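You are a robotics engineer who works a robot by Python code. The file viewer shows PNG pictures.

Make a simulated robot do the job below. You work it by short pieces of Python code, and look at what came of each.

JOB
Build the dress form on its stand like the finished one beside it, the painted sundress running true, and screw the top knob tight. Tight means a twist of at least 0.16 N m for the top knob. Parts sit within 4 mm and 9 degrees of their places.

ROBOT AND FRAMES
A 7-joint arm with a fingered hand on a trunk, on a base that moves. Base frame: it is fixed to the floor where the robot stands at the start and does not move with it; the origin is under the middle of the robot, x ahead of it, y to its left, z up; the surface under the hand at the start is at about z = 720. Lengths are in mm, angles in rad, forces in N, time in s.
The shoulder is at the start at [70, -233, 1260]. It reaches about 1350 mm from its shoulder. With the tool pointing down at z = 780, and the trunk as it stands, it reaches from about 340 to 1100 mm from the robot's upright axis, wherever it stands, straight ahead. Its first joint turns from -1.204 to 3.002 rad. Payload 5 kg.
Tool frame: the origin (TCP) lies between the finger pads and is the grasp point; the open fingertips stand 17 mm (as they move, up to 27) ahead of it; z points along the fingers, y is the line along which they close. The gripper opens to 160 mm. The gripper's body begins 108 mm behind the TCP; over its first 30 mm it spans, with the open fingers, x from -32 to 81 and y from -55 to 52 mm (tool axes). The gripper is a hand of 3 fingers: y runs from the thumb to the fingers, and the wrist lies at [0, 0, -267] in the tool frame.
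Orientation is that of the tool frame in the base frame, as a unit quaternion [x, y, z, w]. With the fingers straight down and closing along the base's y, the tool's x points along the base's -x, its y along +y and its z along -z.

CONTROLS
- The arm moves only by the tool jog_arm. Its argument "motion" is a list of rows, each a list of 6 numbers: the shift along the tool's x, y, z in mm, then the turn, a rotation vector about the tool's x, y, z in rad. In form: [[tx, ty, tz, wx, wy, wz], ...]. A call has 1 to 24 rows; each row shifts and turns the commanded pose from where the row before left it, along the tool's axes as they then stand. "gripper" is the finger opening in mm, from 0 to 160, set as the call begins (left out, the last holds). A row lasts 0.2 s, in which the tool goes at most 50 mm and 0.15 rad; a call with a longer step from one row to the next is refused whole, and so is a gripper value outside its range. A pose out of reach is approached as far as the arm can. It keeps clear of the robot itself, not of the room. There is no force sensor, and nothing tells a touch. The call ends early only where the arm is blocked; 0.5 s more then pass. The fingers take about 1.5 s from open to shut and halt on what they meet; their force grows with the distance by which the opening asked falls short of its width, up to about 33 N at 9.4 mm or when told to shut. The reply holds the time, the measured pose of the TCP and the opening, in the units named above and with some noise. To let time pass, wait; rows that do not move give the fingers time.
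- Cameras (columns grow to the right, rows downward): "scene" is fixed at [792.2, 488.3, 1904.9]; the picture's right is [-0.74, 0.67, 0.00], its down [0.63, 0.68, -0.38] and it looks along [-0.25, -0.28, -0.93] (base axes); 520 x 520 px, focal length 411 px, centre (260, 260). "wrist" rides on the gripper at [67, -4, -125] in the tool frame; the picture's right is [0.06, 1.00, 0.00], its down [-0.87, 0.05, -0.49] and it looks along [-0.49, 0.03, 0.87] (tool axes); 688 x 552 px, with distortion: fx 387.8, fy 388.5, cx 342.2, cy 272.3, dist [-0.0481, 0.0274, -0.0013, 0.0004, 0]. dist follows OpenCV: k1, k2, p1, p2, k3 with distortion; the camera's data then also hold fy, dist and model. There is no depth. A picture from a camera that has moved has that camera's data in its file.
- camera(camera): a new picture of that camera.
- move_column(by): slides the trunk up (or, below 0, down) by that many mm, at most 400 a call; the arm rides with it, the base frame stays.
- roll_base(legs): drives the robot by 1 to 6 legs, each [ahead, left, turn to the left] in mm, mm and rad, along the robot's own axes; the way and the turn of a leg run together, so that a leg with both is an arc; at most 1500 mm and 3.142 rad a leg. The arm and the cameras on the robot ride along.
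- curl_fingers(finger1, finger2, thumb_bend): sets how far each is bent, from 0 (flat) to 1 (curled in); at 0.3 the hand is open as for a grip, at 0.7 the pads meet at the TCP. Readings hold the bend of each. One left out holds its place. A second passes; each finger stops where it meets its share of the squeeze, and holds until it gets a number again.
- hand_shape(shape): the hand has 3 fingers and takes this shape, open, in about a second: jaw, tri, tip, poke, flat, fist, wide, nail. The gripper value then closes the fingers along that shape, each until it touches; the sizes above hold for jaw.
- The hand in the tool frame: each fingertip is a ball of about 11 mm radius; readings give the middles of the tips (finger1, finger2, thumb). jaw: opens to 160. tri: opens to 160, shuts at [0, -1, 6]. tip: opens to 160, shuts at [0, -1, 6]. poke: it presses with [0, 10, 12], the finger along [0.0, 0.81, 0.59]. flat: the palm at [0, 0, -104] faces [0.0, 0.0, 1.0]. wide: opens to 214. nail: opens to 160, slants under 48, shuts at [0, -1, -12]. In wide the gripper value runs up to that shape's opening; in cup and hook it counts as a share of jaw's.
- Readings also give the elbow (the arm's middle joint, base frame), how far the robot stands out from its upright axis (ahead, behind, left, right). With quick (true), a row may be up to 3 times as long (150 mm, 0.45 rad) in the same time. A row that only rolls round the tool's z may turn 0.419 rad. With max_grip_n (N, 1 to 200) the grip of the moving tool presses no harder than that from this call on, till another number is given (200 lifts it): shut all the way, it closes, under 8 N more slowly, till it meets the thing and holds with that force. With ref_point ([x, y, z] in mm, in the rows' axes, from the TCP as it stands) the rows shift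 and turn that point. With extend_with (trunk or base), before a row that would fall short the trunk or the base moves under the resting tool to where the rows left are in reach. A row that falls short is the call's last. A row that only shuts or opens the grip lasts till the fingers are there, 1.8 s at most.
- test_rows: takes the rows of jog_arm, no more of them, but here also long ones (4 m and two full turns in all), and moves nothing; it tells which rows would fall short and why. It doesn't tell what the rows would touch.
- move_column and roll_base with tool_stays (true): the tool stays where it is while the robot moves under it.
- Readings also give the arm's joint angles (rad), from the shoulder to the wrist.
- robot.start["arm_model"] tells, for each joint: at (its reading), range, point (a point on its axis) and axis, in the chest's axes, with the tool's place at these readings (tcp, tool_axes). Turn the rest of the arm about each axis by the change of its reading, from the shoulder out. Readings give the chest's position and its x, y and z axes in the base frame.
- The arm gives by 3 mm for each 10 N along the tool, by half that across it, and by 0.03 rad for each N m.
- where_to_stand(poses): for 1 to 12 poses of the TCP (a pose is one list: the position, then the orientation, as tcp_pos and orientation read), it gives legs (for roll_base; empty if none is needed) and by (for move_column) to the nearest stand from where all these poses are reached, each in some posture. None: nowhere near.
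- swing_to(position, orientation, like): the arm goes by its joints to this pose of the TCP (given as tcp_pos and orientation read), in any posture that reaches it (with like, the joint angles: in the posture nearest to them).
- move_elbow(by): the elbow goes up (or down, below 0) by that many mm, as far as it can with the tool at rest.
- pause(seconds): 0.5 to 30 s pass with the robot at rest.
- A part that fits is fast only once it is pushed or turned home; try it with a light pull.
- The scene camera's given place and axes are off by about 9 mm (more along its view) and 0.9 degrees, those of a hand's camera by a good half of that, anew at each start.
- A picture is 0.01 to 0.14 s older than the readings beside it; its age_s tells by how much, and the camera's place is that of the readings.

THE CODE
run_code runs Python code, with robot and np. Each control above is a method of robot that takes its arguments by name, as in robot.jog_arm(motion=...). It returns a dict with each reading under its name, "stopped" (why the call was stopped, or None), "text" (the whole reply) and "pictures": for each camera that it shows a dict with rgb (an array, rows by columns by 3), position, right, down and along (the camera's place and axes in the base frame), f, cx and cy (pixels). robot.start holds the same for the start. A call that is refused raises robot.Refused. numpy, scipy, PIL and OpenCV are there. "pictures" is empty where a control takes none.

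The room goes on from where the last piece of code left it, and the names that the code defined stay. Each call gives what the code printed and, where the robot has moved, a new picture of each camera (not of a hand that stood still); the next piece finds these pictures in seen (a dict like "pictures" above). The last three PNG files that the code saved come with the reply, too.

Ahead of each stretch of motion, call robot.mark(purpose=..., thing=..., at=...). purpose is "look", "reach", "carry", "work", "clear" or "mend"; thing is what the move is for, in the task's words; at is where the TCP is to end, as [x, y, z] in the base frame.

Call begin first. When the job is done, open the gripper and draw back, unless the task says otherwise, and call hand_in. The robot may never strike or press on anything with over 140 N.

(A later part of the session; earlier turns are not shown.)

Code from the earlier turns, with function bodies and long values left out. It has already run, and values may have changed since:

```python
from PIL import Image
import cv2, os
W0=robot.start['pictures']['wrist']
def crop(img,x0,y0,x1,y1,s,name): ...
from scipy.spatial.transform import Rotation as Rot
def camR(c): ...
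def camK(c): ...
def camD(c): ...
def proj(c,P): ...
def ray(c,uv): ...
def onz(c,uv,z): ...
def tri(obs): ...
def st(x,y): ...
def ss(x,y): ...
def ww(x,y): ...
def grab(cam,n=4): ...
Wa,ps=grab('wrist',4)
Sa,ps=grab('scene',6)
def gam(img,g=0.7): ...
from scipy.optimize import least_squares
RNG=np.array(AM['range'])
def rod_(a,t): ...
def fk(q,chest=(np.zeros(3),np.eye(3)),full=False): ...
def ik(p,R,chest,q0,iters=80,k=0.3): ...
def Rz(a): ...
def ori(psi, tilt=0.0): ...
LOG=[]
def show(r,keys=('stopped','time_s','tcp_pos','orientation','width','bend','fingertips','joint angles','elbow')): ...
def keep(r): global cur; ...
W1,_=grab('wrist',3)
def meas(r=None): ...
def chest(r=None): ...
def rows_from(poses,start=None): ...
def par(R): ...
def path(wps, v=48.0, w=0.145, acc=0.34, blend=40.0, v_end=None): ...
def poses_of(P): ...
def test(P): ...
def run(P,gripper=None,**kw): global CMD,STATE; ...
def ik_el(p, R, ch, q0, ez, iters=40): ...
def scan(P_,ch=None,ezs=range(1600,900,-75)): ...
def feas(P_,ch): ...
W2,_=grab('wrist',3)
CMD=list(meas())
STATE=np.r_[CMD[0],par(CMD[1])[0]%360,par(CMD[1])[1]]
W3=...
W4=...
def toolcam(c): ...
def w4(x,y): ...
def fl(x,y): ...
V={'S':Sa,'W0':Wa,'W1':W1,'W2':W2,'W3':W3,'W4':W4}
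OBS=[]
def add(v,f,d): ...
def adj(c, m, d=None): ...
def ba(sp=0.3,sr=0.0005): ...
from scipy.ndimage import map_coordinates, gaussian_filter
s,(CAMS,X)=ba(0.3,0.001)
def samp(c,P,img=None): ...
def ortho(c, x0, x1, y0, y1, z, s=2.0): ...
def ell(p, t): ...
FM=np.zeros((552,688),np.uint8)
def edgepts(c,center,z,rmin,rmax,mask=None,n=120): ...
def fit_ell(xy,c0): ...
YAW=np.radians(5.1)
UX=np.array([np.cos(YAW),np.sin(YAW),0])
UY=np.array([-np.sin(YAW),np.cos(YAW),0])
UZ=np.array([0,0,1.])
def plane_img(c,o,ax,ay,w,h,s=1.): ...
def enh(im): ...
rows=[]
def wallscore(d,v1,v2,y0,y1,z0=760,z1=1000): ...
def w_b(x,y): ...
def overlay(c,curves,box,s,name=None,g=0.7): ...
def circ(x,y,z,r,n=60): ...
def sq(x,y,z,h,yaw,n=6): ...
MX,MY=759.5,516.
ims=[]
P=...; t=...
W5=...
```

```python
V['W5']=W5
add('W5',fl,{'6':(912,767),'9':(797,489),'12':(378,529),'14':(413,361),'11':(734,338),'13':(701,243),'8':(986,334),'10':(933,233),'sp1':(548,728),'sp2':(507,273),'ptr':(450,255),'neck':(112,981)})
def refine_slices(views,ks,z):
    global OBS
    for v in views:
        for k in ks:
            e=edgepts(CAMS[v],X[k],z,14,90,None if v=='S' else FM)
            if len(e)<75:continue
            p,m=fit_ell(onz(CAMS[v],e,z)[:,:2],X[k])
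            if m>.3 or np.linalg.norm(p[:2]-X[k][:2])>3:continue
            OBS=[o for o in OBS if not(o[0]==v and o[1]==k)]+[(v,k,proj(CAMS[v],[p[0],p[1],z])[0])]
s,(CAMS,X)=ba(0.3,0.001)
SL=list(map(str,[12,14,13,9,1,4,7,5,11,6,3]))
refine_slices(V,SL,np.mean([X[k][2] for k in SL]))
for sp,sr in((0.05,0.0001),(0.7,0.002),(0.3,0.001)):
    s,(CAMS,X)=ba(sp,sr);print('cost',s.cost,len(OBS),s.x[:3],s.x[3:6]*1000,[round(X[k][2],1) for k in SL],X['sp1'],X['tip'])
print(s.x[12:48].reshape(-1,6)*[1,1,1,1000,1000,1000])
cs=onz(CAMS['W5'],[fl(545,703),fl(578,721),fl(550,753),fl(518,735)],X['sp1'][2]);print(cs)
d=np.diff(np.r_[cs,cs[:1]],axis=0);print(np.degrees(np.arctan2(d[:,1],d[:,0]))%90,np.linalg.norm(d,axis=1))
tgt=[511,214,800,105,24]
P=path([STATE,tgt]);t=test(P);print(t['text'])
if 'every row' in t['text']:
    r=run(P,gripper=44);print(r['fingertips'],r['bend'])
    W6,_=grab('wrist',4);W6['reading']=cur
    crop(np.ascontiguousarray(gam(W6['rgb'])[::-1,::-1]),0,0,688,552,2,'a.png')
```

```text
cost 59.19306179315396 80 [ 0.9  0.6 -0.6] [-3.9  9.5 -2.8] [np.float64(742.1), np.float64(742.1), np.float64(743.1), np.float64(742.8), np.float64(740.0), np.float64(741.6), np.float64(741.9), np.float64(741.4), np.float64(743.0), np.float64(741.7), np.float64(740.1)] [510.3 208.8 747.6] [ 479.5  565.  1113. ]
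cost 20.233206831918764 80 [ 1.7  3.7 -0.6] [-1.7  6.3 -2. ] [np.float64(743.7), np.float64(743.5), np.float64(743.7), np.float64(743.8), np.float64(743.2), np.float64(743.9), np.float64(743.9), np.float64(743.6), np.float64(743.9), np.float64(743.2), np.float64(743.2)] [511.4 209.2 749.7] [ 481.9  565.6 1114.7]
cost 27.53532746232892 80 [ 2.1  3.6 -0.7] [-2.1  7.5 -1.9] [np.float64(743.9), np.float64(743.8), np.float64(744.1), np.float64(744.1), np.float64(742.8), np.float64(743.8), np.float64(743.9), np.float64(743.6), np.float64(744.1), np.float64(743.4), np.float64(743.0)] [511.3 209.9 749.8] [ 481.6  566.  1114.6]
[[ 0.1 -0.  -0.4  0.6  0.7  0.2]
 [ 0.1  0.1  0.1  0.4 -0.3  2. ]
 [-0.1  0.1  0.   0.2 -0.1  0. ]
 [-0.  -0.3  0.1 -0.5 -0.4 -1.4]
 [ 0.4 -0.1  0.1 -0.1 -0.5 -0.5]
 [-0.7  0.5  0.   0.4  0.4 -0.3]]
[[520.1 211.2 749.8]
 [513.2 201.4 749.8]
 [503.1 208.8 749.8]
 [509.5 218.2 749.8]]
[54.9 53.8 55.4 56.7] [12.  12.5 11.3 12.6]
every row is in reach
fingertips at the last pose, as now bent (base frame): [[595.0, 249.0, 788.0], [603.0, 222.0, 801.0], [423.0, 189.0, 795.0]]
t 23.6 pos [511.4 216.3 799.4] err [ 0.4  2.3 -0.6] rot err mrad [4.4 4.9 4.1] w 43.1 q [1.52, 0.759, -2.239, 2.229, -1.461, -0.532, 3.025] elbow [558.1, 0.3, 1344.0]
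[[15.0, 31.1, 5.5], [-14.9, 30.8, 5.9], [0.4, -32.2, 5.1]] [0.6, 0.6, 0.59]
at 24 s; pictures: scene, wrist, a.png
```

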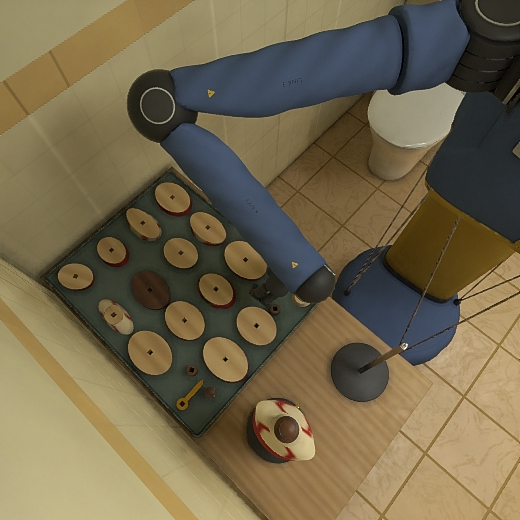

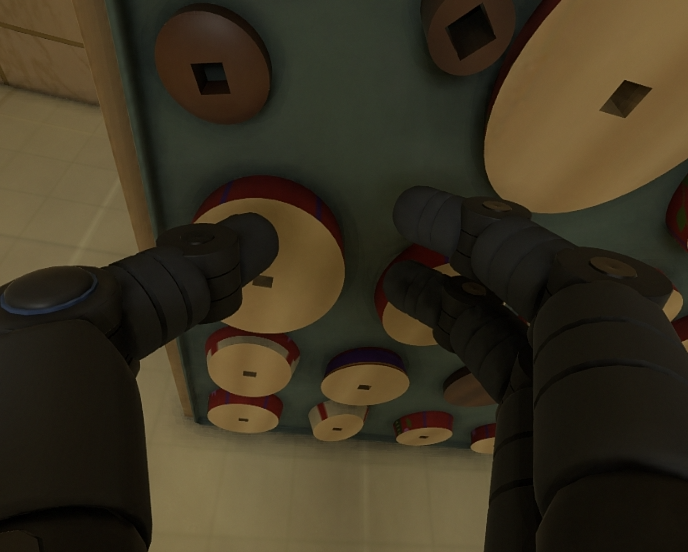

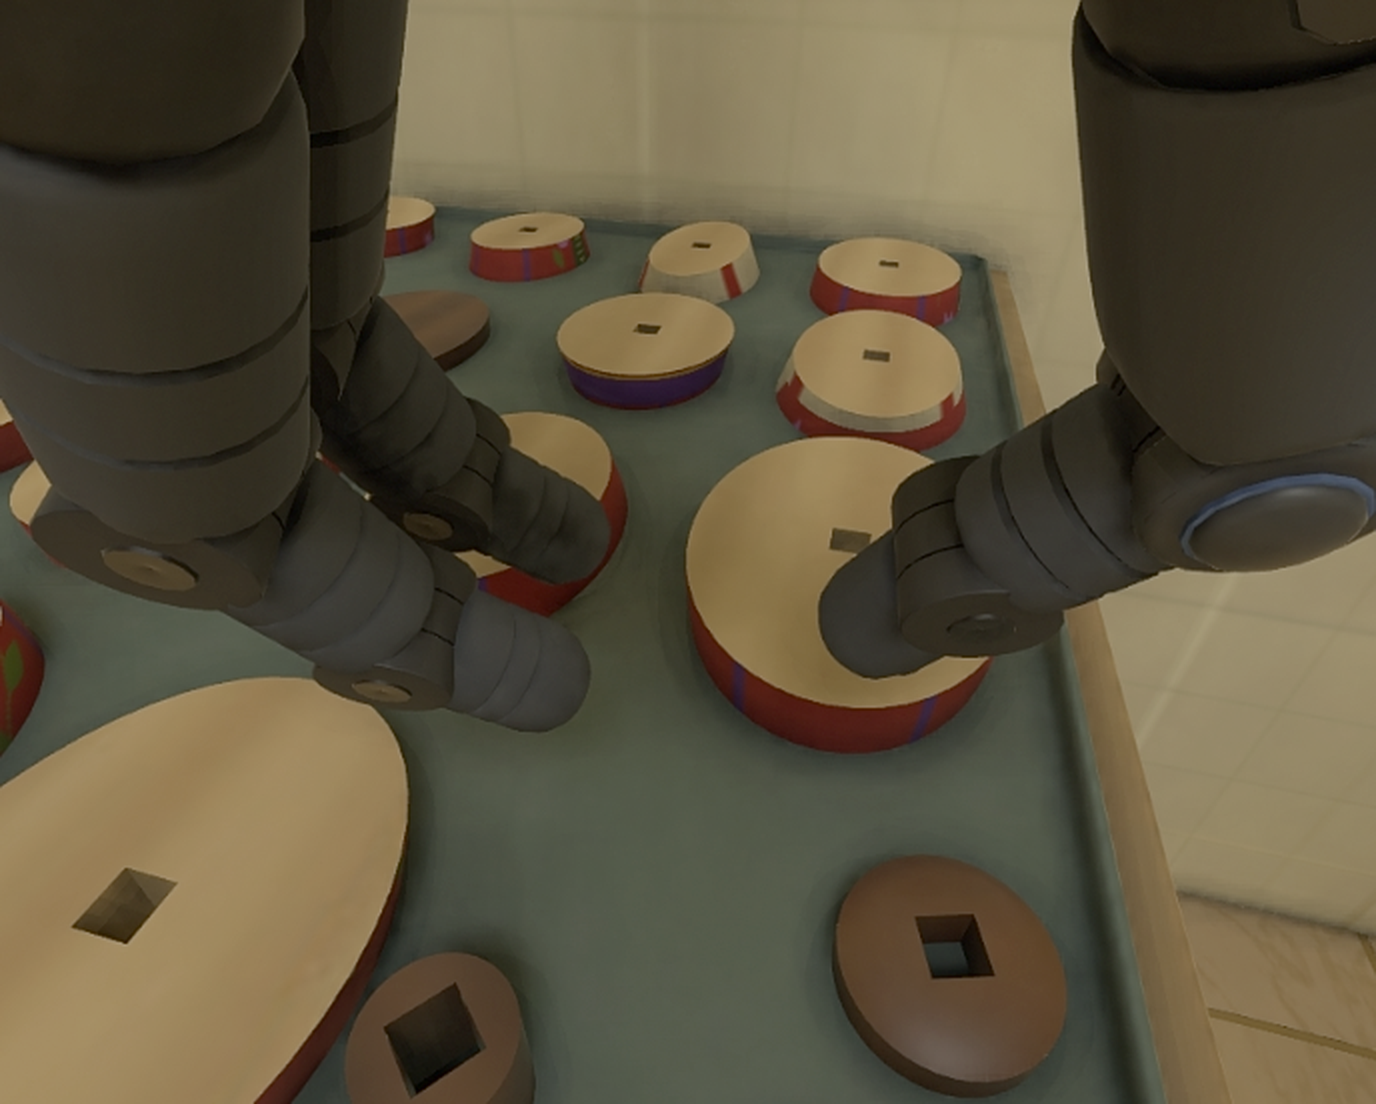

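```python
CMD_at={'W3':([610,320,850,197,38]),'W4':[515,-110,860,172,28],'W5':[480,170,835,172,17],'W6':[511,214,800,105,24]}
TC=np.array([67.2,-4.3,-124.5]);u_,s_,vt_=np.linalg.svd(np.mean([toolcam(c)[1] for c in(W0,W1,W2,W3,W4,W5,W6)],0));RC=u_@vt_
print(np.mean([toolcam(c)[0] for c in(W0,W1,W2,W3,W4,W5,W6)],0),np.round(RC,4).tolist())
def cam2tool(c):
    R=camR(c).T@RC;return c['position']-R@TC,R
for k,c in (('W3',W3),('W4',W4),('W5',W5),('W6',W6)):
    a=CMD_at[k];p,R=cam2tool(c);p2,R2=meas(c['reading']);Rc=ori(*a[3:])
    print(k,'cam',p-a[:3],Rot.from_matrix(R@Rc.T).as_rotvec()*1000,' tcp',p2-a[:3],Rot.from_matrix(R2@Rc.T).as_rotvec()*1000)
r=robot.camera(camera='wrist');print(r['text']);print(r['pictures']['wrist']['position'],W6['position'])
# finger joints in the tool frame
cT=dict(W6);cT.update(position=TC,right=RC[0],down=RC[1],along=RC[2]);cT=adj(cT,s.x[:6])
def onx(uv,x): d=ray(cT,uv)[0];return cT['position']+d*(x-cT['position'][0])/d[0]
print('44: f1 dip',onx((497,207),28),'pip',onx((612,267),31),'f2 dip',onx((474,289),-2),'thumb dip',onx((196,238),14),'pip',onx((50,289),20))
print('160: f1 dip',onx((620,221),28),'pip',onx((680,281),31),'thumb dip',onx((53,231),14),'pip',onx((5,295),20))
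im=overlay(dict(cT,rgb=W6['rgb']),[(np.array(t_)+11*np.array([[np.cos(a)*np.cos(b),np.sin(a)*np.cos(b),np.sin(b)] for a in np.linspace(0,6.28,16) for b in np.linspace(-1.3,1.3,7)]),(0,255,0)) for t_ in cur['fingertips']],(150,150,550,380),3,'a.png')
```

```text
[  66.8   -4.2 -124. ] [[0.0624, 0.9981, 0.0], [-0.8693, 0.0544, -0.4912], [-0.4903, 0.0306, 0.871]]
W3 cam [0.3 1.2 0.4] [5.3 5.1 2.7]  tcp [-0.3  0.7  0.6] [ 3.7  2.4 -0.1]
W4 cam [ 0.6  0.4 -1.5] [ 4.2 -3.5  2.7]  tcp [ 0.7  0.2 -3. ] [ 5.  -4.   2.6]
W5 cam [ 1.5 -1.2 -1.2] [ 2.6 -1.8  0.3]  tcp [ 0.5 -0.4 -0.2] [ 4.5 -1.3  0.7]
W6 cam [ 2.3 -0.3 -0.6] [5.2 7.1 2.7]  tcp [ 0.4  2.3 -0.6] [4.4 4.9 4.1]
taken
[480.5 320.3 886.6] [480.5 320.3 886.6]
44: f1 dip [ 28.   47.5 -17.4] pip [ 31.   55.7 -59.1] f2 dip [ -2.   48.2 -15.5] thumb dip [ 14.  -41.7 -21.7] pip [ 20.  -57.6 -61.6]
160: f1 dip [ 28.   82.9 -22.4] pip [ 31.   66.8 -63.5] thumb dip [ 14.  -83.7 -22.6] pip [ 20.  -64.3 -64.6]
at 24 s; pictures: a.png
```

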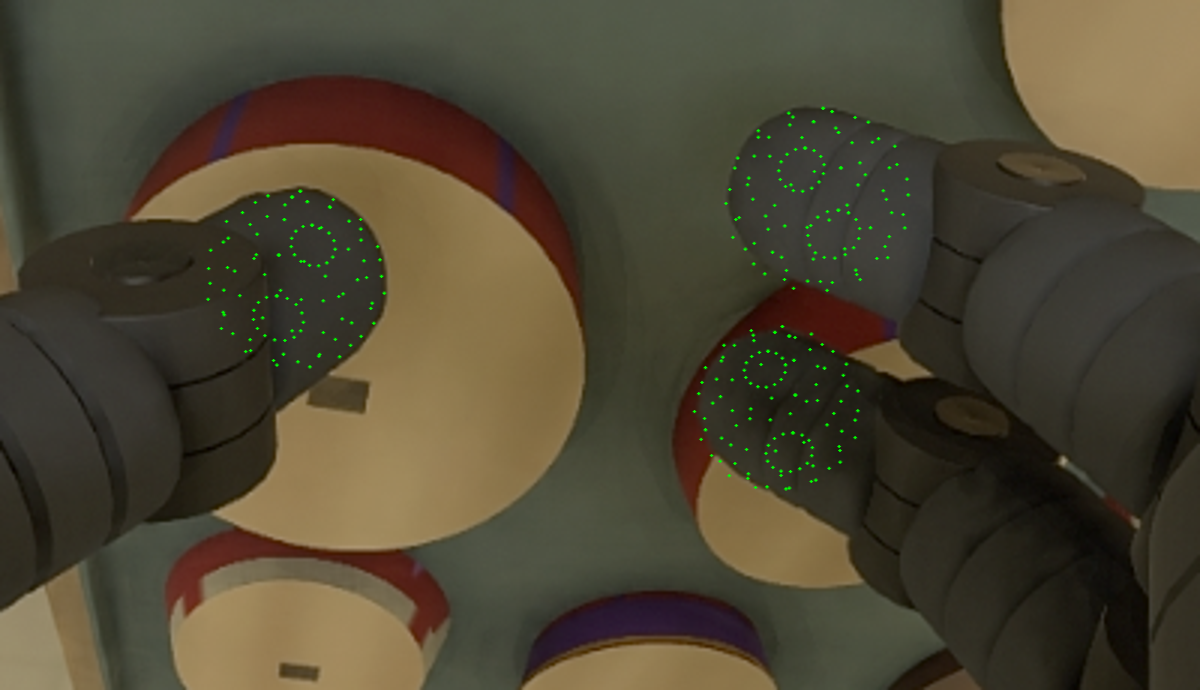

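```python
TC=np.mean([toolcam(c)[0] for c in(W0,W1,W2,W3,W4,W5,W6)],0)
def toolpose(c):
    p,R=cam2tool(c);p2,R2=meas(c['reading']);return (p+p2)/2,Rot.from_matrix([R,R2]).mean().as_matrix()
def mkcam(c,pose=None):
    p,R=pose or toolpose(c);q=dict(c);Rc=RC@R.T;q.update(position=p+R@TC,right=Rc[0],down=Rc[1],along=Rc[2]);return q
RAW={'W0':dict(Wa,reading=robot.start),'W1':W1,'W2':W2,'W3':W3,'W4':W4,'W5':W5,'W6':W6}
for k,c in RAW.items(): V[k]=mkcam(c)
add('W6',fl,{'4':(528,229),'2':(702,245),'1':(889,264),'5':(647,329),'3':(876,355),'12':(125,905),'sp1':(435,1039),'cap':(955,946)})
add('W5',fl,{'cap':(464,970)})
s,(CAMS,X)=ba(0.5,0.001)
refine_slices(['W6'],SL,np.mean([X[k][2] for k in SL]))
s,(CAMS,X)=ba(0.5,0.001);print('cost',s.cost,len(OBS),s.x[:3],s.x[3:6]*1000,[round(float(X[k][2]),1) for k in SL],X['sp1'],X['tip'],X['8'],X['ptr'])
print(s.x[12:54].reshape(-1,6)*[1,1,1,1000,1000,1000])
print('sd',np.sqrt(np.diag(np.linalg.inv(s.jac.T@s.jac)))[:6]*[1,1,1,1000,1000,1000])
MNT=s.x[:6].copy()
# the floor: bottom outlines of slices 9, 4 and the spacer
ZT=np.mean([X[k][2] for k in SL]);ims=[]
c=CAMS['W5'];cv=[(ell(np.r_[X['9'][:2],ZT-21,66.4,46.3,YAW],np.linspace(0,6.28,90)),(0,255,0)),(ell(np.r_[X['9'][:2],ZT,57.5,40.8,YAW],np.linspace(0,6.28,90)),(0,255,255)),(circ(*X['sp1'][:2],ZT-21,14,30),(0,255,0)),(circ(*X['sp1'],14,30),(0,255,255))]
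overlay(c,cv,(200,130,450,350),5,'a.png')
cs=onz(CAMS['W6'],[fl(455,983),fl(486,1046),fl(417,1096),fl(385,1031)],X['sp1'][2]);print(cs)
d=np.diff(np.r_[cs,cs[:1]],axis=0);print(np.degrees(np.arctan2(d[:,1],d[:,0]))%90,np.linalg.norm(d,axis=1))
```

```text
cost 947.4085219224672 89 [ 2.1  5.5 -0.4] [ 0.9  8.3 -1.7] [744.7, 744.4, 744.1, 744.5, 744.5, 744.1, 743.6, 744.2, 744.4, 744.2, 744.4] [512.7 210.4 749.5] [ 483.6  566.7 1115. ] [766.8 -14.8 734.3] [896.2 299.9 732.7]
[[-0.3 -0.4 -0.  -0.4  0.7 -0.2]
 [ 0.1  0.3  0.3  0.3 -1.   0.5]
 [ 0.5  0.1 -0.1  0.6 -0.5  0.4]
 [-0.1 -0.3 -0.2 -0.2  0.4 -0.5]
 [ 0.5  0.   0.3 -0.  -0.3 -0. ]
 [-0.8  0.4 -0.2  0.   0.1 -0.8]
 [-0.1 -0.1 -0.   0.5 -0.   0.4]]
sd [0.6 1.5 1.  1.8 1.5 1.6]
[[538.4 272.2 749.5]
 [528.1 279.2 749.5]
 [534.6 289.2 749.5]
 [545.2 283.  749.5]]
[55.8 57.  59.3 58. ] [12.5 11.9 12.3 12.7]
at 24 s; pictures: a.png
```

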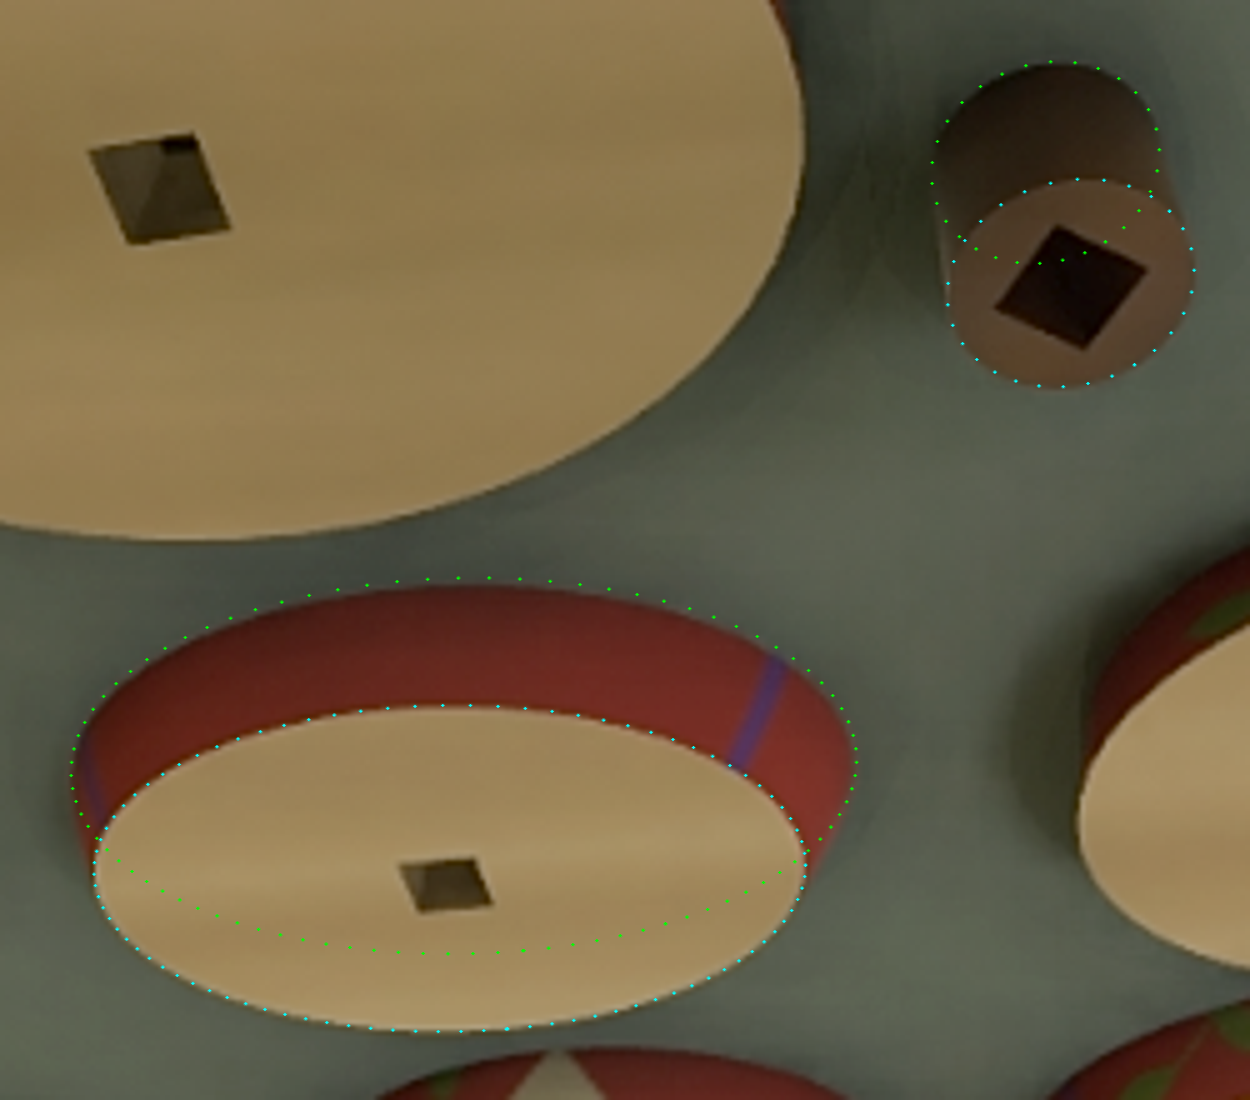

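```python
OBS=[o for o in OBS if not(o[0]=='W6' and o[1]=='sp1')]
s,(CAMS,X)=ba(0.5,0.001);MNT=s.x[:6].copy();print('cost',s.cost,s.x[:3],s.x[3:6]*1000)
for v,k,uv in OBS:
    if v=='W6':print(k,proj(CAMS[v],X[k])[0]-uv)
print('sp1 was expected at',proj(CAMS['W6'],X['sp1']))
Sb,_=grab('scene',4)
a=crop(gam(Sa['rgb']),220,240,340,360,6,'a.png');b=crop(gam(Sb['rgb']),220,240,340,360,6,'a.png')
Image.fromarray(np.hstack([np.array(a),np.array(b)])).save('a.png')
print(cur['text']);print(LOG[-2]['text'])
P=path([[480,170,835,172,17],[511,214,800,105,24]]);print(len(P))
q=np.array(LOG[-2]['joint angles'])
for a in P:
    q,e,E=ik_el(a[:3],ori(*a[3:]),chest(),q,1346);print(a,np.round(q,2).tolist(),E)
```

```text
cost 24.331939406568758 [ 2.3  4.9 -0.3] [ 0.1  8.  -1.7]
2 [0.1 0.1]
12 [-0.   0.1]
cap [-0.  -0.1]
1 [0.1 0. ]
4 [ 0. -0.]
5 [ 0.1 -0.1]
3 [-0.1 -0.1]
sp1 was expected at [[333.4 174.7]]
time_s: 23.6
tcp_pos: [511.4, 216.3, 799.4]
orientation: [0.594, 0.778, -0.126, 0.162]
width: 43.1
shape: jaw
bend: [0.6, 0.6, 0.59]
fingertips: [[15.0, 31.1, 5.5], [-14.9, 30.8, 5.9], [0.4, -32.2, 5.1]]
joint angles: [1.52, 0.759, -2.239, 2.229, -1.461, -0.532, 3.025]
elbow: [558.1, 0.3, 1344.0]
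joints allow a turn about the tool's z of: [0.0, -5.934]
trunk travel left (down, up): [-781.0, 159.0]
robot x, y, heading: [-21.8, 518.1, 0.156]
stands out: [595.0, 280.0, 280.0, 702.0]
chest position: [-15.8, 513.2, 1390.4]
chest axes: [[0.9888, 0.1493, -0.0037], [-0.1493, 0.9888, 0.0048], [0.0044, -0.0042, 1.0]]
time_s: 20.9
tcp_pos: [480.5, 169.6, 834.8]
orientation: [0.069, 0.987, -0.008, 0.148]
width: 159.7
shape: jaw
bend: [0.3, 0.3, 0.3]
fingertips: [[14.7, 90.7, 5.3], [-16.0, 90.2, 7.0], [0.2, -91.8, 4.5]]
joint angles: [1.379, 1.353, -2.028, 2.417, -1.011, -0.78, 1.173]
elbow: [306.5, -214.0, 1347.8]
joints allow a turn about the tool's z of: [1.745, -4.014]
trunk travel left (down, up): [-781.0, 159.0]
robot x, y, heading: [-21.8, 518.1, 0.154]
stands out: [502.0, 280.0, 280.0, 869.0]
chest position: [-17.1, 511.9, 1393.8]
chest axes: [[0.9889, 0.1487, -0.0027], [-0.1487, 0.9889, 0.0053], [0.0034, -0.0048, 1.0]]
11
[481.2 171.7 833.7 169.5  17.3] [1.44, 1.32, -2.09, 2.42, -1.04, -0.79, 1.27] [ 328.9 -212.7 1346. ]
[483.5 175.  831.1 164.4  17.8] [1.46, 1.27, -2.13, 2.41, -1.08, -0.81, 1.43] [ 353.7 -199.9 1346. ]
[486.9 179.8 827.2 157.   18.6] [1.49, 1.19, -2.16, 2.41, -1.15, -0.83, 1.68] [ 392.  -176.7 1346. ]
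[490.4 184.7 823.3 149.6  19.3] [1.5, 1.11, -2.2, 2.39, -1.23, -0.83, 1.94] [ 430.  -149.3 1346. ]
[493.8 189.6 819.4 142.2  20.1] [1.51, 1.02, -2.22, 2.38, -1.3, -0.81, 2.18] [ 464.8 -119.6 1346. ]
[497.2 194.4 815.6 134.8  20.9] [1.52, 0.95, -2.24, 2.36, -1.36, -0.77, 2.41] [ 494.3  -90.1 1346. ]
[500.6 199.3 811.7 127.4  21.7] [1.52, 0.88, -2.25, 2.33, -1.4, -0.72, 2.6] [ 518.2  -62.6 1346. ]
[504.1 204.2 807.8 120.   22.4] [1.53, 0.83, -2.26, 2.3, -1.43, -0.67, 2.77] [ 536.8  -38.4 1346. ]
[507.5 209.  803.9 112.6  23.2] [1.53, 0.78, -2.26, 2.26, -1.45, -0.6, 2.91] [ 551.2  -17.8 1346. ]
[509.8 212.3 801.3 107.5  23.7] [1.53, 0.76, -2.26, 2.24, -1.45, -0.55, 2.99] [ 559.    -5.6 1346. ]
[511. 214. 800. 105.  24.] [1.53, 0.75, -2.25, 2.22, -1.46, -0.53, 3.03] [ 562.4   -0.1 1346. ]
at 24 s; pictures: a.png
```

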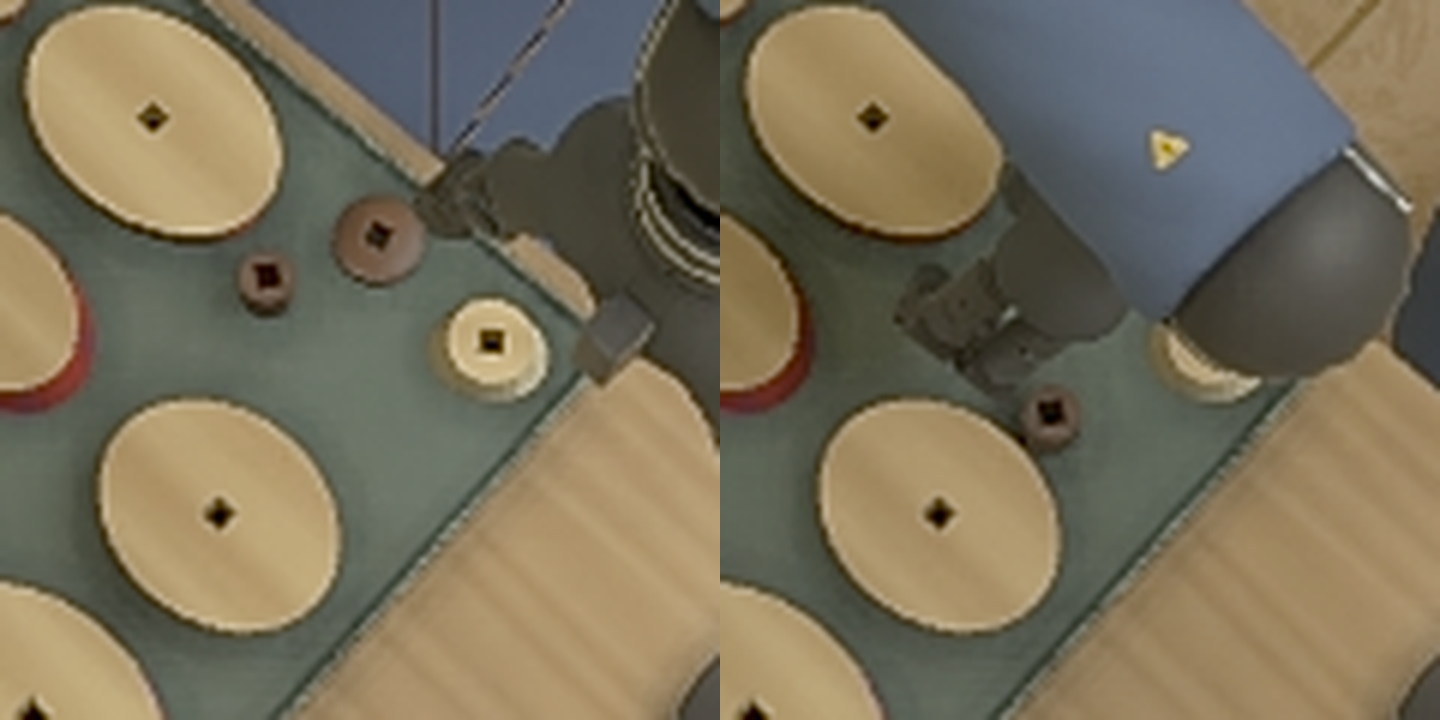

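```python
ZT=np.mean([X[k][2] for k in SL]);print('ZT',ZT,'tip',X['tip'])
tip=X['tip'];ims=[]
for v,box in(('W1',(600,105,670,155)),('W2',(435,107,505,157))):
    cv=[(circ(*tip,3,20),(0,255,0)),(circ(tip[0],tip[1],tip[2]-14,3,20),(0,255,0)),(sq(tip[0],tip[1],tip[2]-17,5.5,YAW),(255,0,0)),(sq(tip[0],tip[1],tip[2]-50,5.5,YAW),(255,0,0))]
    ims.append(overlay(CAMS[v],cv,box,10))
Image.fromarray(np.hstack(ims)).save('a.png')
ims=[]
for v,box in(('W0',(405,0,575,170)),('W2',(310,0,480,170))):
    cv=[(circ(tip[0],tip[1],732,80,90),(0,255,0)),(circ(tip[0],tip[1],720,80,90),(0,255,255)),(sq(tip[0],tip[1],732,5.5,YAW,3),(255,0,0)),(sq(tip[0],tip[1],900,5.5,YAW,3),(255,0,0))]
    ims.append(overlay(CAMS[v],cv,box,4))
Image.fromarray(np.hstack(ims)).save('b.png')
cs=onz(CAMS['W6'],[fl(455,983),fl(486,1046),fl(417,1096),fl(385,1031)],X['sp1'][2]);print(cs.mean(0))
SP=cs.mean(0)
overlay(CAMS['W6'],[(circ(*SP,14,40),(0,255,0)),(sq(*SP,6.2,np.radians(57.5)),(255,0,0))],(410,0,540,100),8,'c.png')
```

```text
ZT 744.0312141247964 tip [ 483.2  566.9 1114.5]
[536.1 281.6 750.4]
at 24 s; pictures: a.png, b.png, c.png
```

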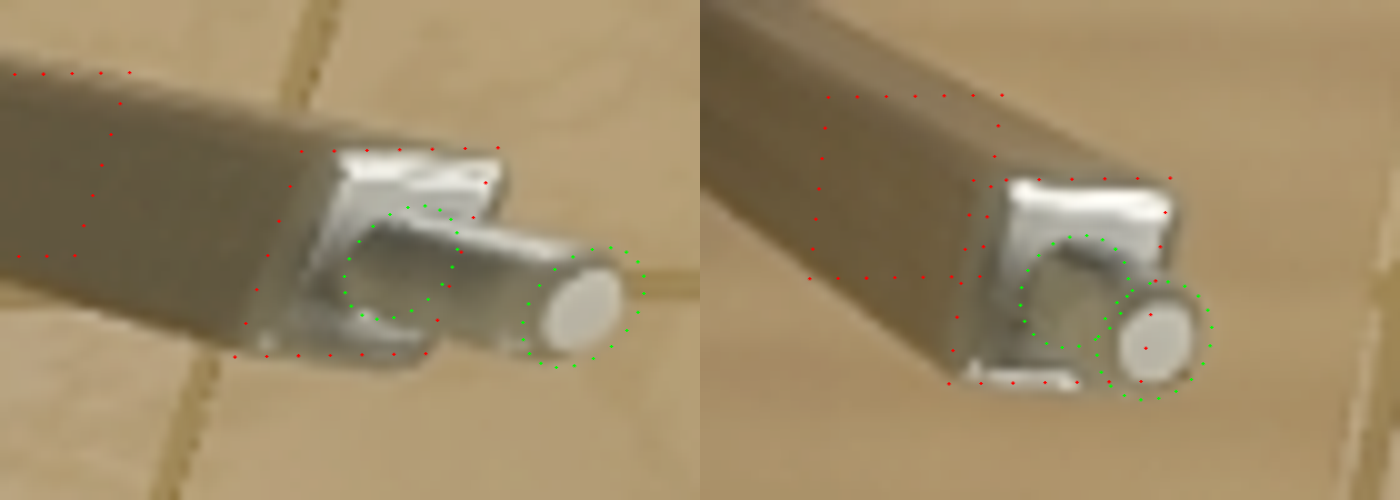

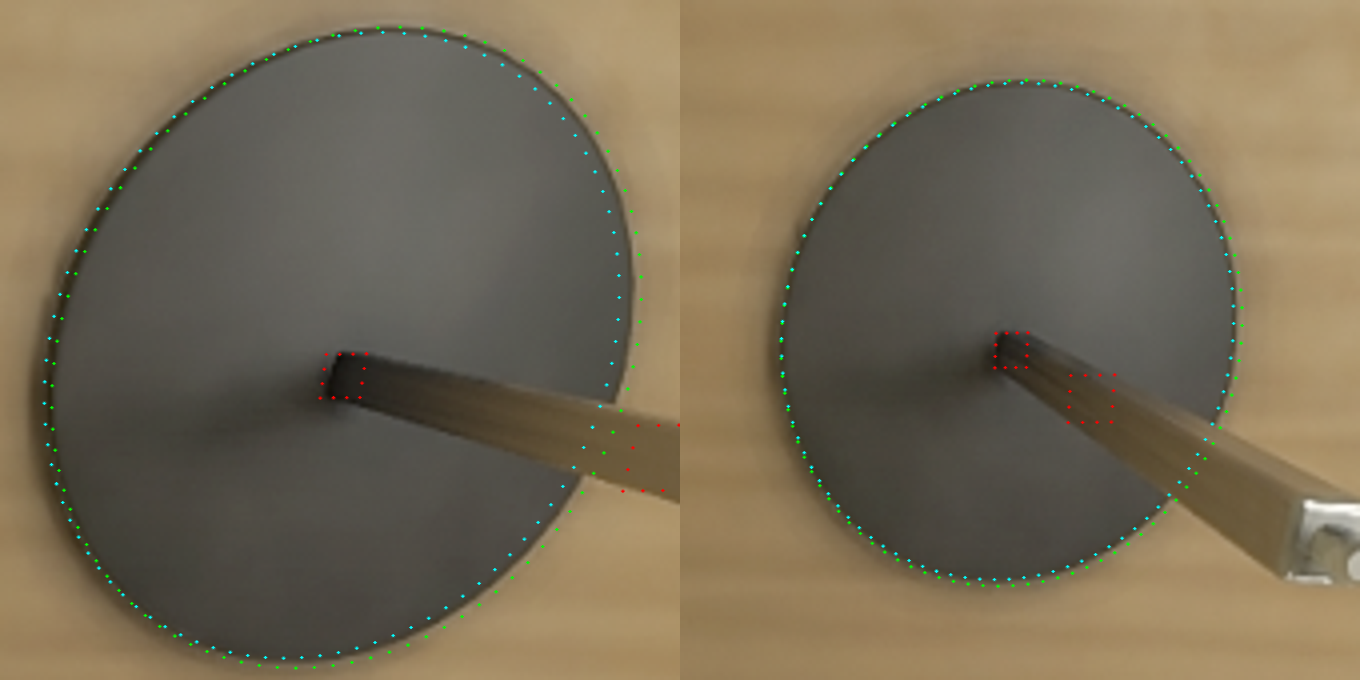

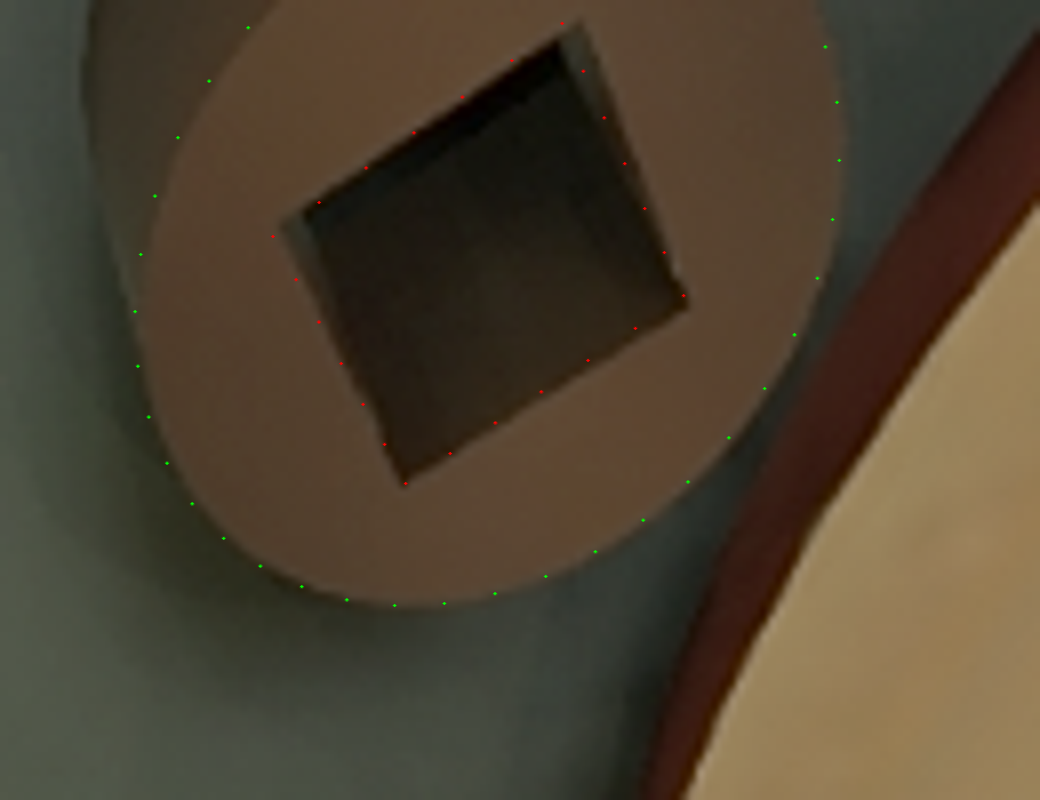

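```python
HIST=[(np.array(CMD_at[k][:3],float),ori(*CMD_at[k][3:]),*toolpose(RAW[k])) for k in('W3','W4','W5','W6')]
def recal(apply=True):
    global CMD,HIST
    o=np.array([550,300,900.])
    def res(x):
        Rr=Rot.from_rotvec(x[3:]).as_matrix()
        return np.concatenate([np.r_[(Rr@(pc-o)+o+x[:3]-pm)/.7,Rot.from_matrix(Rr@Rc@Rm.T).as_rotvec()/.004] for pc,Rc,pm,Rm in HIST])
    x=least_squares(res,np.zeros(6),loss='soft_l1').x;Rr=Rot.from_rotvec(x[3:]).as_matrix();print('offset',x[:3],x[3:]*1000)
    if apply:
        CMD=[Rr@(CMD[0]-o)+o+x[:3],Rr@CMD[1]];HIST=[(Rr@(pc-o)+o+x[:3],Rr@Rc,pm,Rm) for pc,Rc,pm,Rm in HIST]
recal()
ZF=724.
def hv(psi): a=np.radians(psi);return np.array([np.cos(a),np.sin(a),0])
def tcp_for(C,psi,tilt,zt=5.5,yo=0.):
    R=ori(psi,tilt);return np.r_[np.array(C,float)-R@[0,yo,zt],psi,tilt]
def up(a,dz): a=np.array(a,float);a[2]+=dz;return a
NV=[6]
def look(n=3,free=True):
    c,_=grab('wrist',n);c['reading']=cur;NV[0]+=1;k='W%d'%NV[0];RAW[k]=c;p,R=toolpose(c)
    if free:HIST.append((CMD[0].copy(),CMD[1].copy(),p,R))
    print(k,'pose err',p-CMD[0],Rot.from_matrix(R@CMD[1].T).as_rotvec()*1000,'tips',cur['fingertips'])
    q=adj(mkcam(c),MNT);q['tool']=(p,R);q['name']=k;return q
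def sim(P,q=None,ez=None):
    q=np.array(cur['joint angles']) if q is None else q;ez=ez or cur['elbow'][2]
    for a in P[::max(1,len(P)//6)].tolist()+[P[-1].tolist()]:
        q,e,E=ik_el(np.array(a[:3]),ori(*a[3:]),chest(),q,ez);print(np.array(a),np.round(q,2).tolist(),E,'m %.2f'%np.min(np.minimum(q-RNG[:,0],RNG[:,1]-q)))
G=tcp_for([SP[0],SP[1],ZF+18.8],195,24,yo=1.5);print(G)
P=path([STATE,up(G,38)]);t=test(np.vstack([P,[G]]));print(t['text']);sim(P)
```

```text
offset [0.2 0.2 0.2] [ 5.2 -0.1  1.6]
[534.3 279.5 747.8 195.   24. ]
every row is in reach
fingertips at the last pose, as now bent (base frame): [[516.0, 306.0, 736.0], [542.0, 314.0, 748.0], [545.0, 248.0, 743.0]]
[511.7 216.  799.6 107.8  24. ] [1.52, 0.75, -2.25, 2.23, -1.46, -0.55, 3.0] [ 562.5    0.3 1344. ] m 0.00
[515.3 226.  797.4 121.5  24. ] [1.53, 0.74, -2.29, 2.27, -1.43, -0.66, 2.81] [ 565.     4.5 1344. ] m 0.04
[519.5 237.9 794.8 137.8  24. ] [1.53, 0.76, -2.32, 2.3, -1.35, -0.8, 2.52] [ 559.1   -5.1 1344. ] m 0.11
[523.7 249.7 792.3 154.1  24. ] [1.53, 0.82, -2.33, 2.32, -1.2, -0.91, 2.11] [ 537.5  -37.2 1344. ] m 0.19
[527.9 261.6 789.7 170.4  24. ] [1.52, 0.94, -2.33, 2.33, -0.93, -0.96, 1.53] [ 495.1  -89.  1344. ] m 0.18
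[532.1 273.5 787.1 186.7  24. ] [1.51, 1.06, -2.35, 2.33, -0.64, -0.92, 0.93] [ 448.6 -133.9 1344. ] m 0.19
[534.3 279.5 785.8 195.   24. ] [1.51, 1.1, -2.35, 2.32, -0.53, -0.86, 0.68] [ 430.6 -148.7 1344. ] m 0.20
[534.3 279.5 785.8 195.   24. ] [1.51, 1.1, -2.35, 2.32, -0.53, -0.86, 0.68] [ 430.6 -148.7 1344. ] m 0.20
at 24 s; pictures: scene, wrist
```

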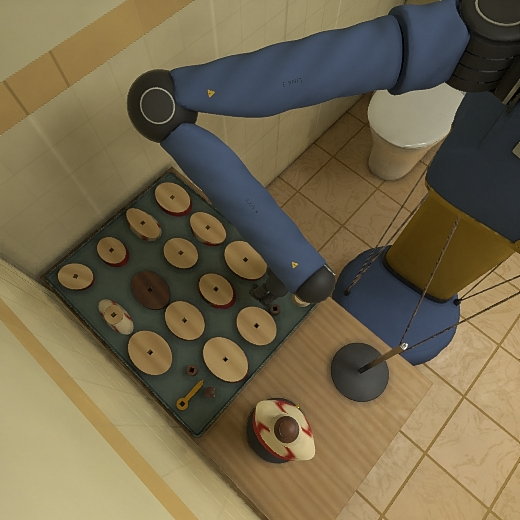

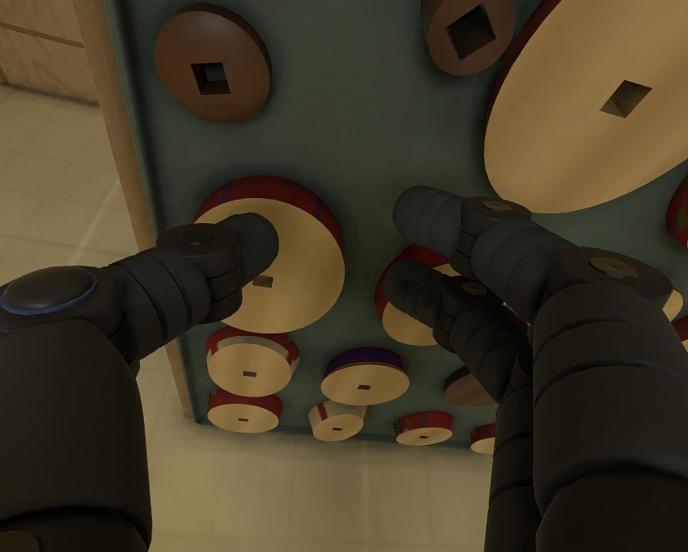

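```python
robot.mark(purpose='reach',thing='lower spacer',at=G[:3].round().tolist())
r=run(path([STATE,up(G,48)]))
c=look()
overlay(c,[(circ(*SP,14,40),(0,255,0)),(sq(*SP,6.2,np.radians(57.5)),(255,0,0)),(circ(SP[0],SP[1],ZF,14,40),(0,255,255))],(260,80,440,260),5,'a.png')
```

```text
t 26.6 pos [534.1 279.3 796.5] err [-0.2 -0.2  0.7] rot err mrad [-3.5 -0.1 -4.2] w 43.6 q [1.389, 1.159, -2.157, 2.34, -0.651, -0.871, 0.682] elbow [398.1, -156.2, 1326.2]
W7 pose err [-0.8 -0.7  0.7] [-2.4 -1.3 -3.5] tips [[15.2, 32.0, 6.2], [-14.9, 31.9, 6.6], [0.3, -33.0, 5.1]]
at 27 s; pictures: scene, wrist, a.png
```

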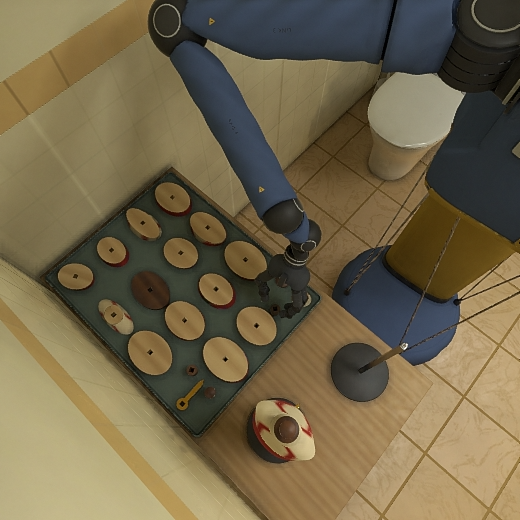

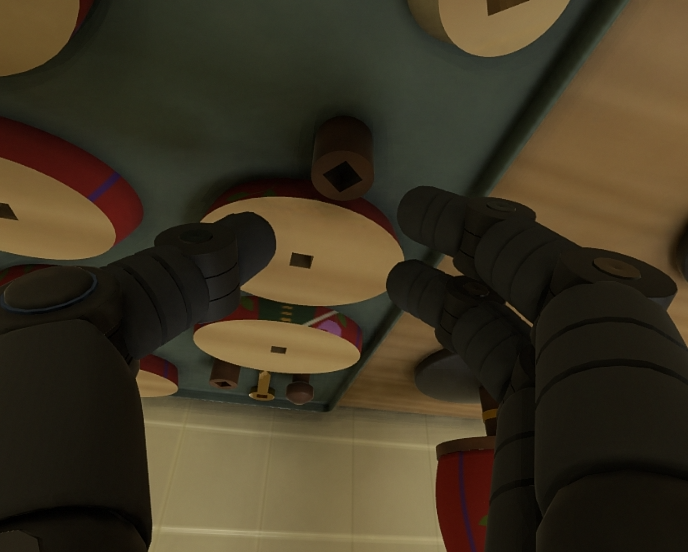

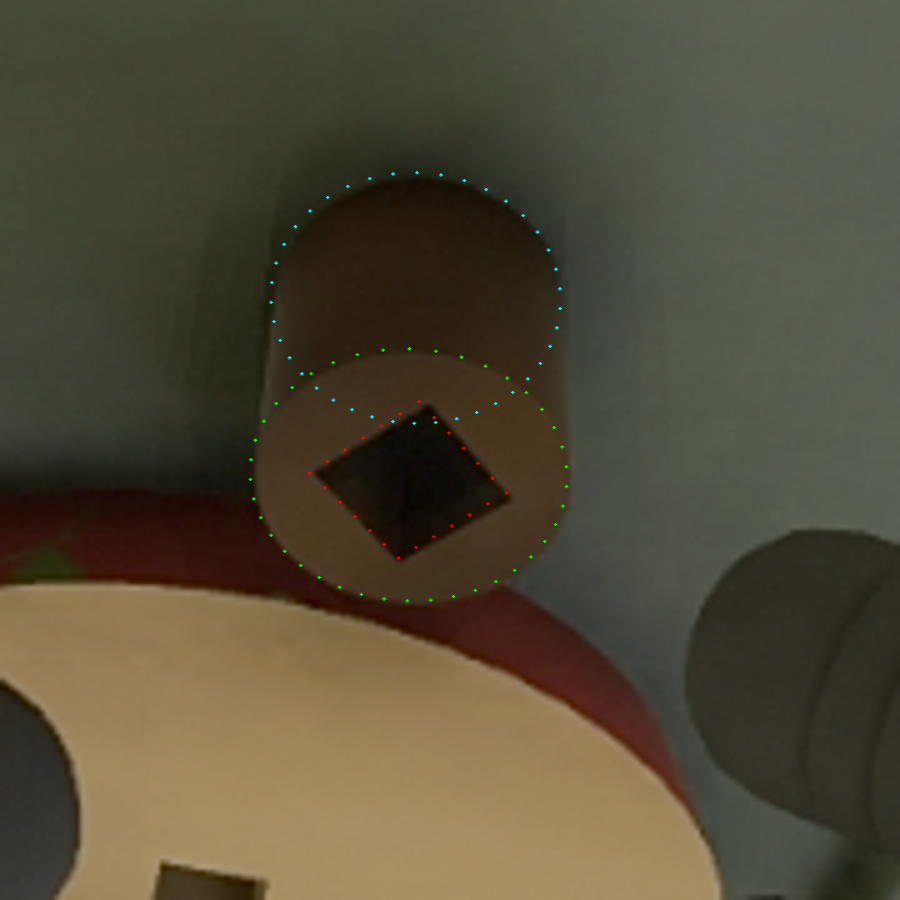

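```python
def grip(w=0,f=12):
    r=keep(robot.jog_arm(motion=[[0,0,0,0,0,0]],gripper=float(w),max_grip_n=f));print('t',r['time_s'],'w',r['width'],'tips',r['fingertips'],'bend',r['bend'],r['stopped']);return r
r=run(path([STATE,G],v=30))
r=grip(0,12)
c=look()
overlay(c,[(circ(*SP,14,40),(0,255,0)),(sq(*SP,6.2,np.radians(55)),(255,0,0)),(circ(SP[0],SP[1],ZF,14,40),(0,255,255))],(240,170,440,350),5,'a.png')
```

```text
t 27.8 pos [534.7 279.5 749.6] err [ 0.4 -0.   1.8] rot err mrad [ 2.6 -1.3 -3. ] w 43.8 q [1.299, 1.133, -2.175, 2.264, -0.48, -0.883, 0.55] elbow [401.7, -153.6, 1300.5]
t 29.3 w 16.6 tips [[14.9, 27.8, 6.8], [-15.5, 16.1, 6.6], [-0.5, -18.1, 4.7]] bend [0.61, 0.67, 0.67] None
W8 pose err [-0.9  1.9  2.3] [ 8.8 -0.5 -3.3] tips [[14.9, 27.8, 6.8], [-15.5, 16.1, 6.6], [-0.5, -18.1, 4.7]]
at 29 s; pictures: scene, wrist, a.png
```

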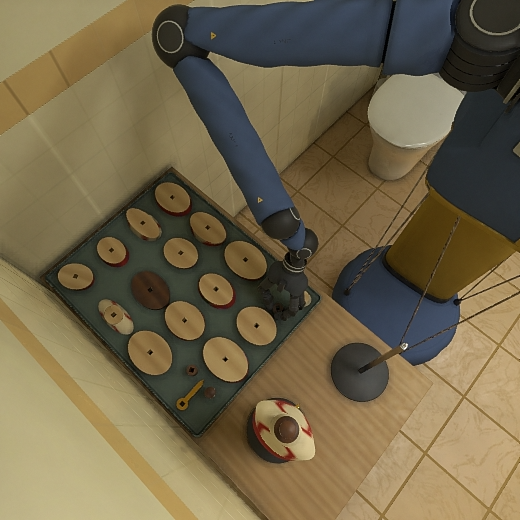

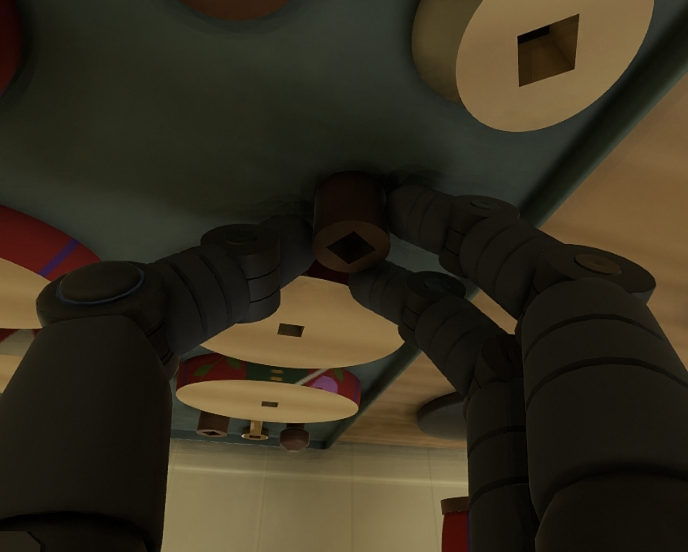

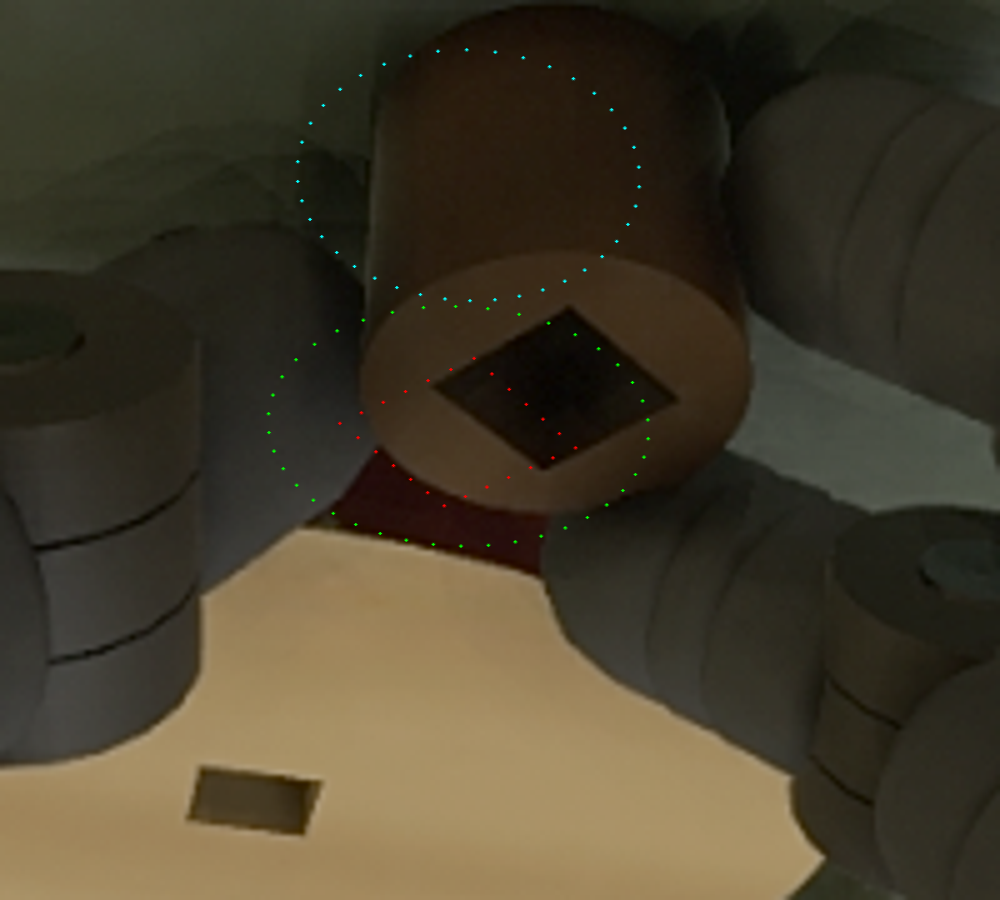

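```python
HIST.pop()
robot.mark(purpose='carry',thing='lower spacer',at=[483,567,750])
r=run(path([STATE,up(STATE,50)],v=25))
c=look()
crop(gam(c['rgb'],.55),240,150,440,330,5,'a.png')
```

```text
t 30.5 pos [533.5 279.4 797.3] err [-0.8 -0.1 -0.5] rot err mrad [ 2.6 -1.3 -3. ] w 16.6 q [1.37, 1.166, -2.136, 2.34, -0.649, -0.871, 0.674] elbow [396.4, -162.7, 1323.9]
W9 pose err [-1.4 -0.1 -0.3] [ 2.9 -1.6 -2.5] tips [[15.4, 27.2, 5.4], [-15.6, 12.8, 5.4], [0.4, -15.9, 4.3]]
at 31 s; pictures: scene, wrist, a.png
```

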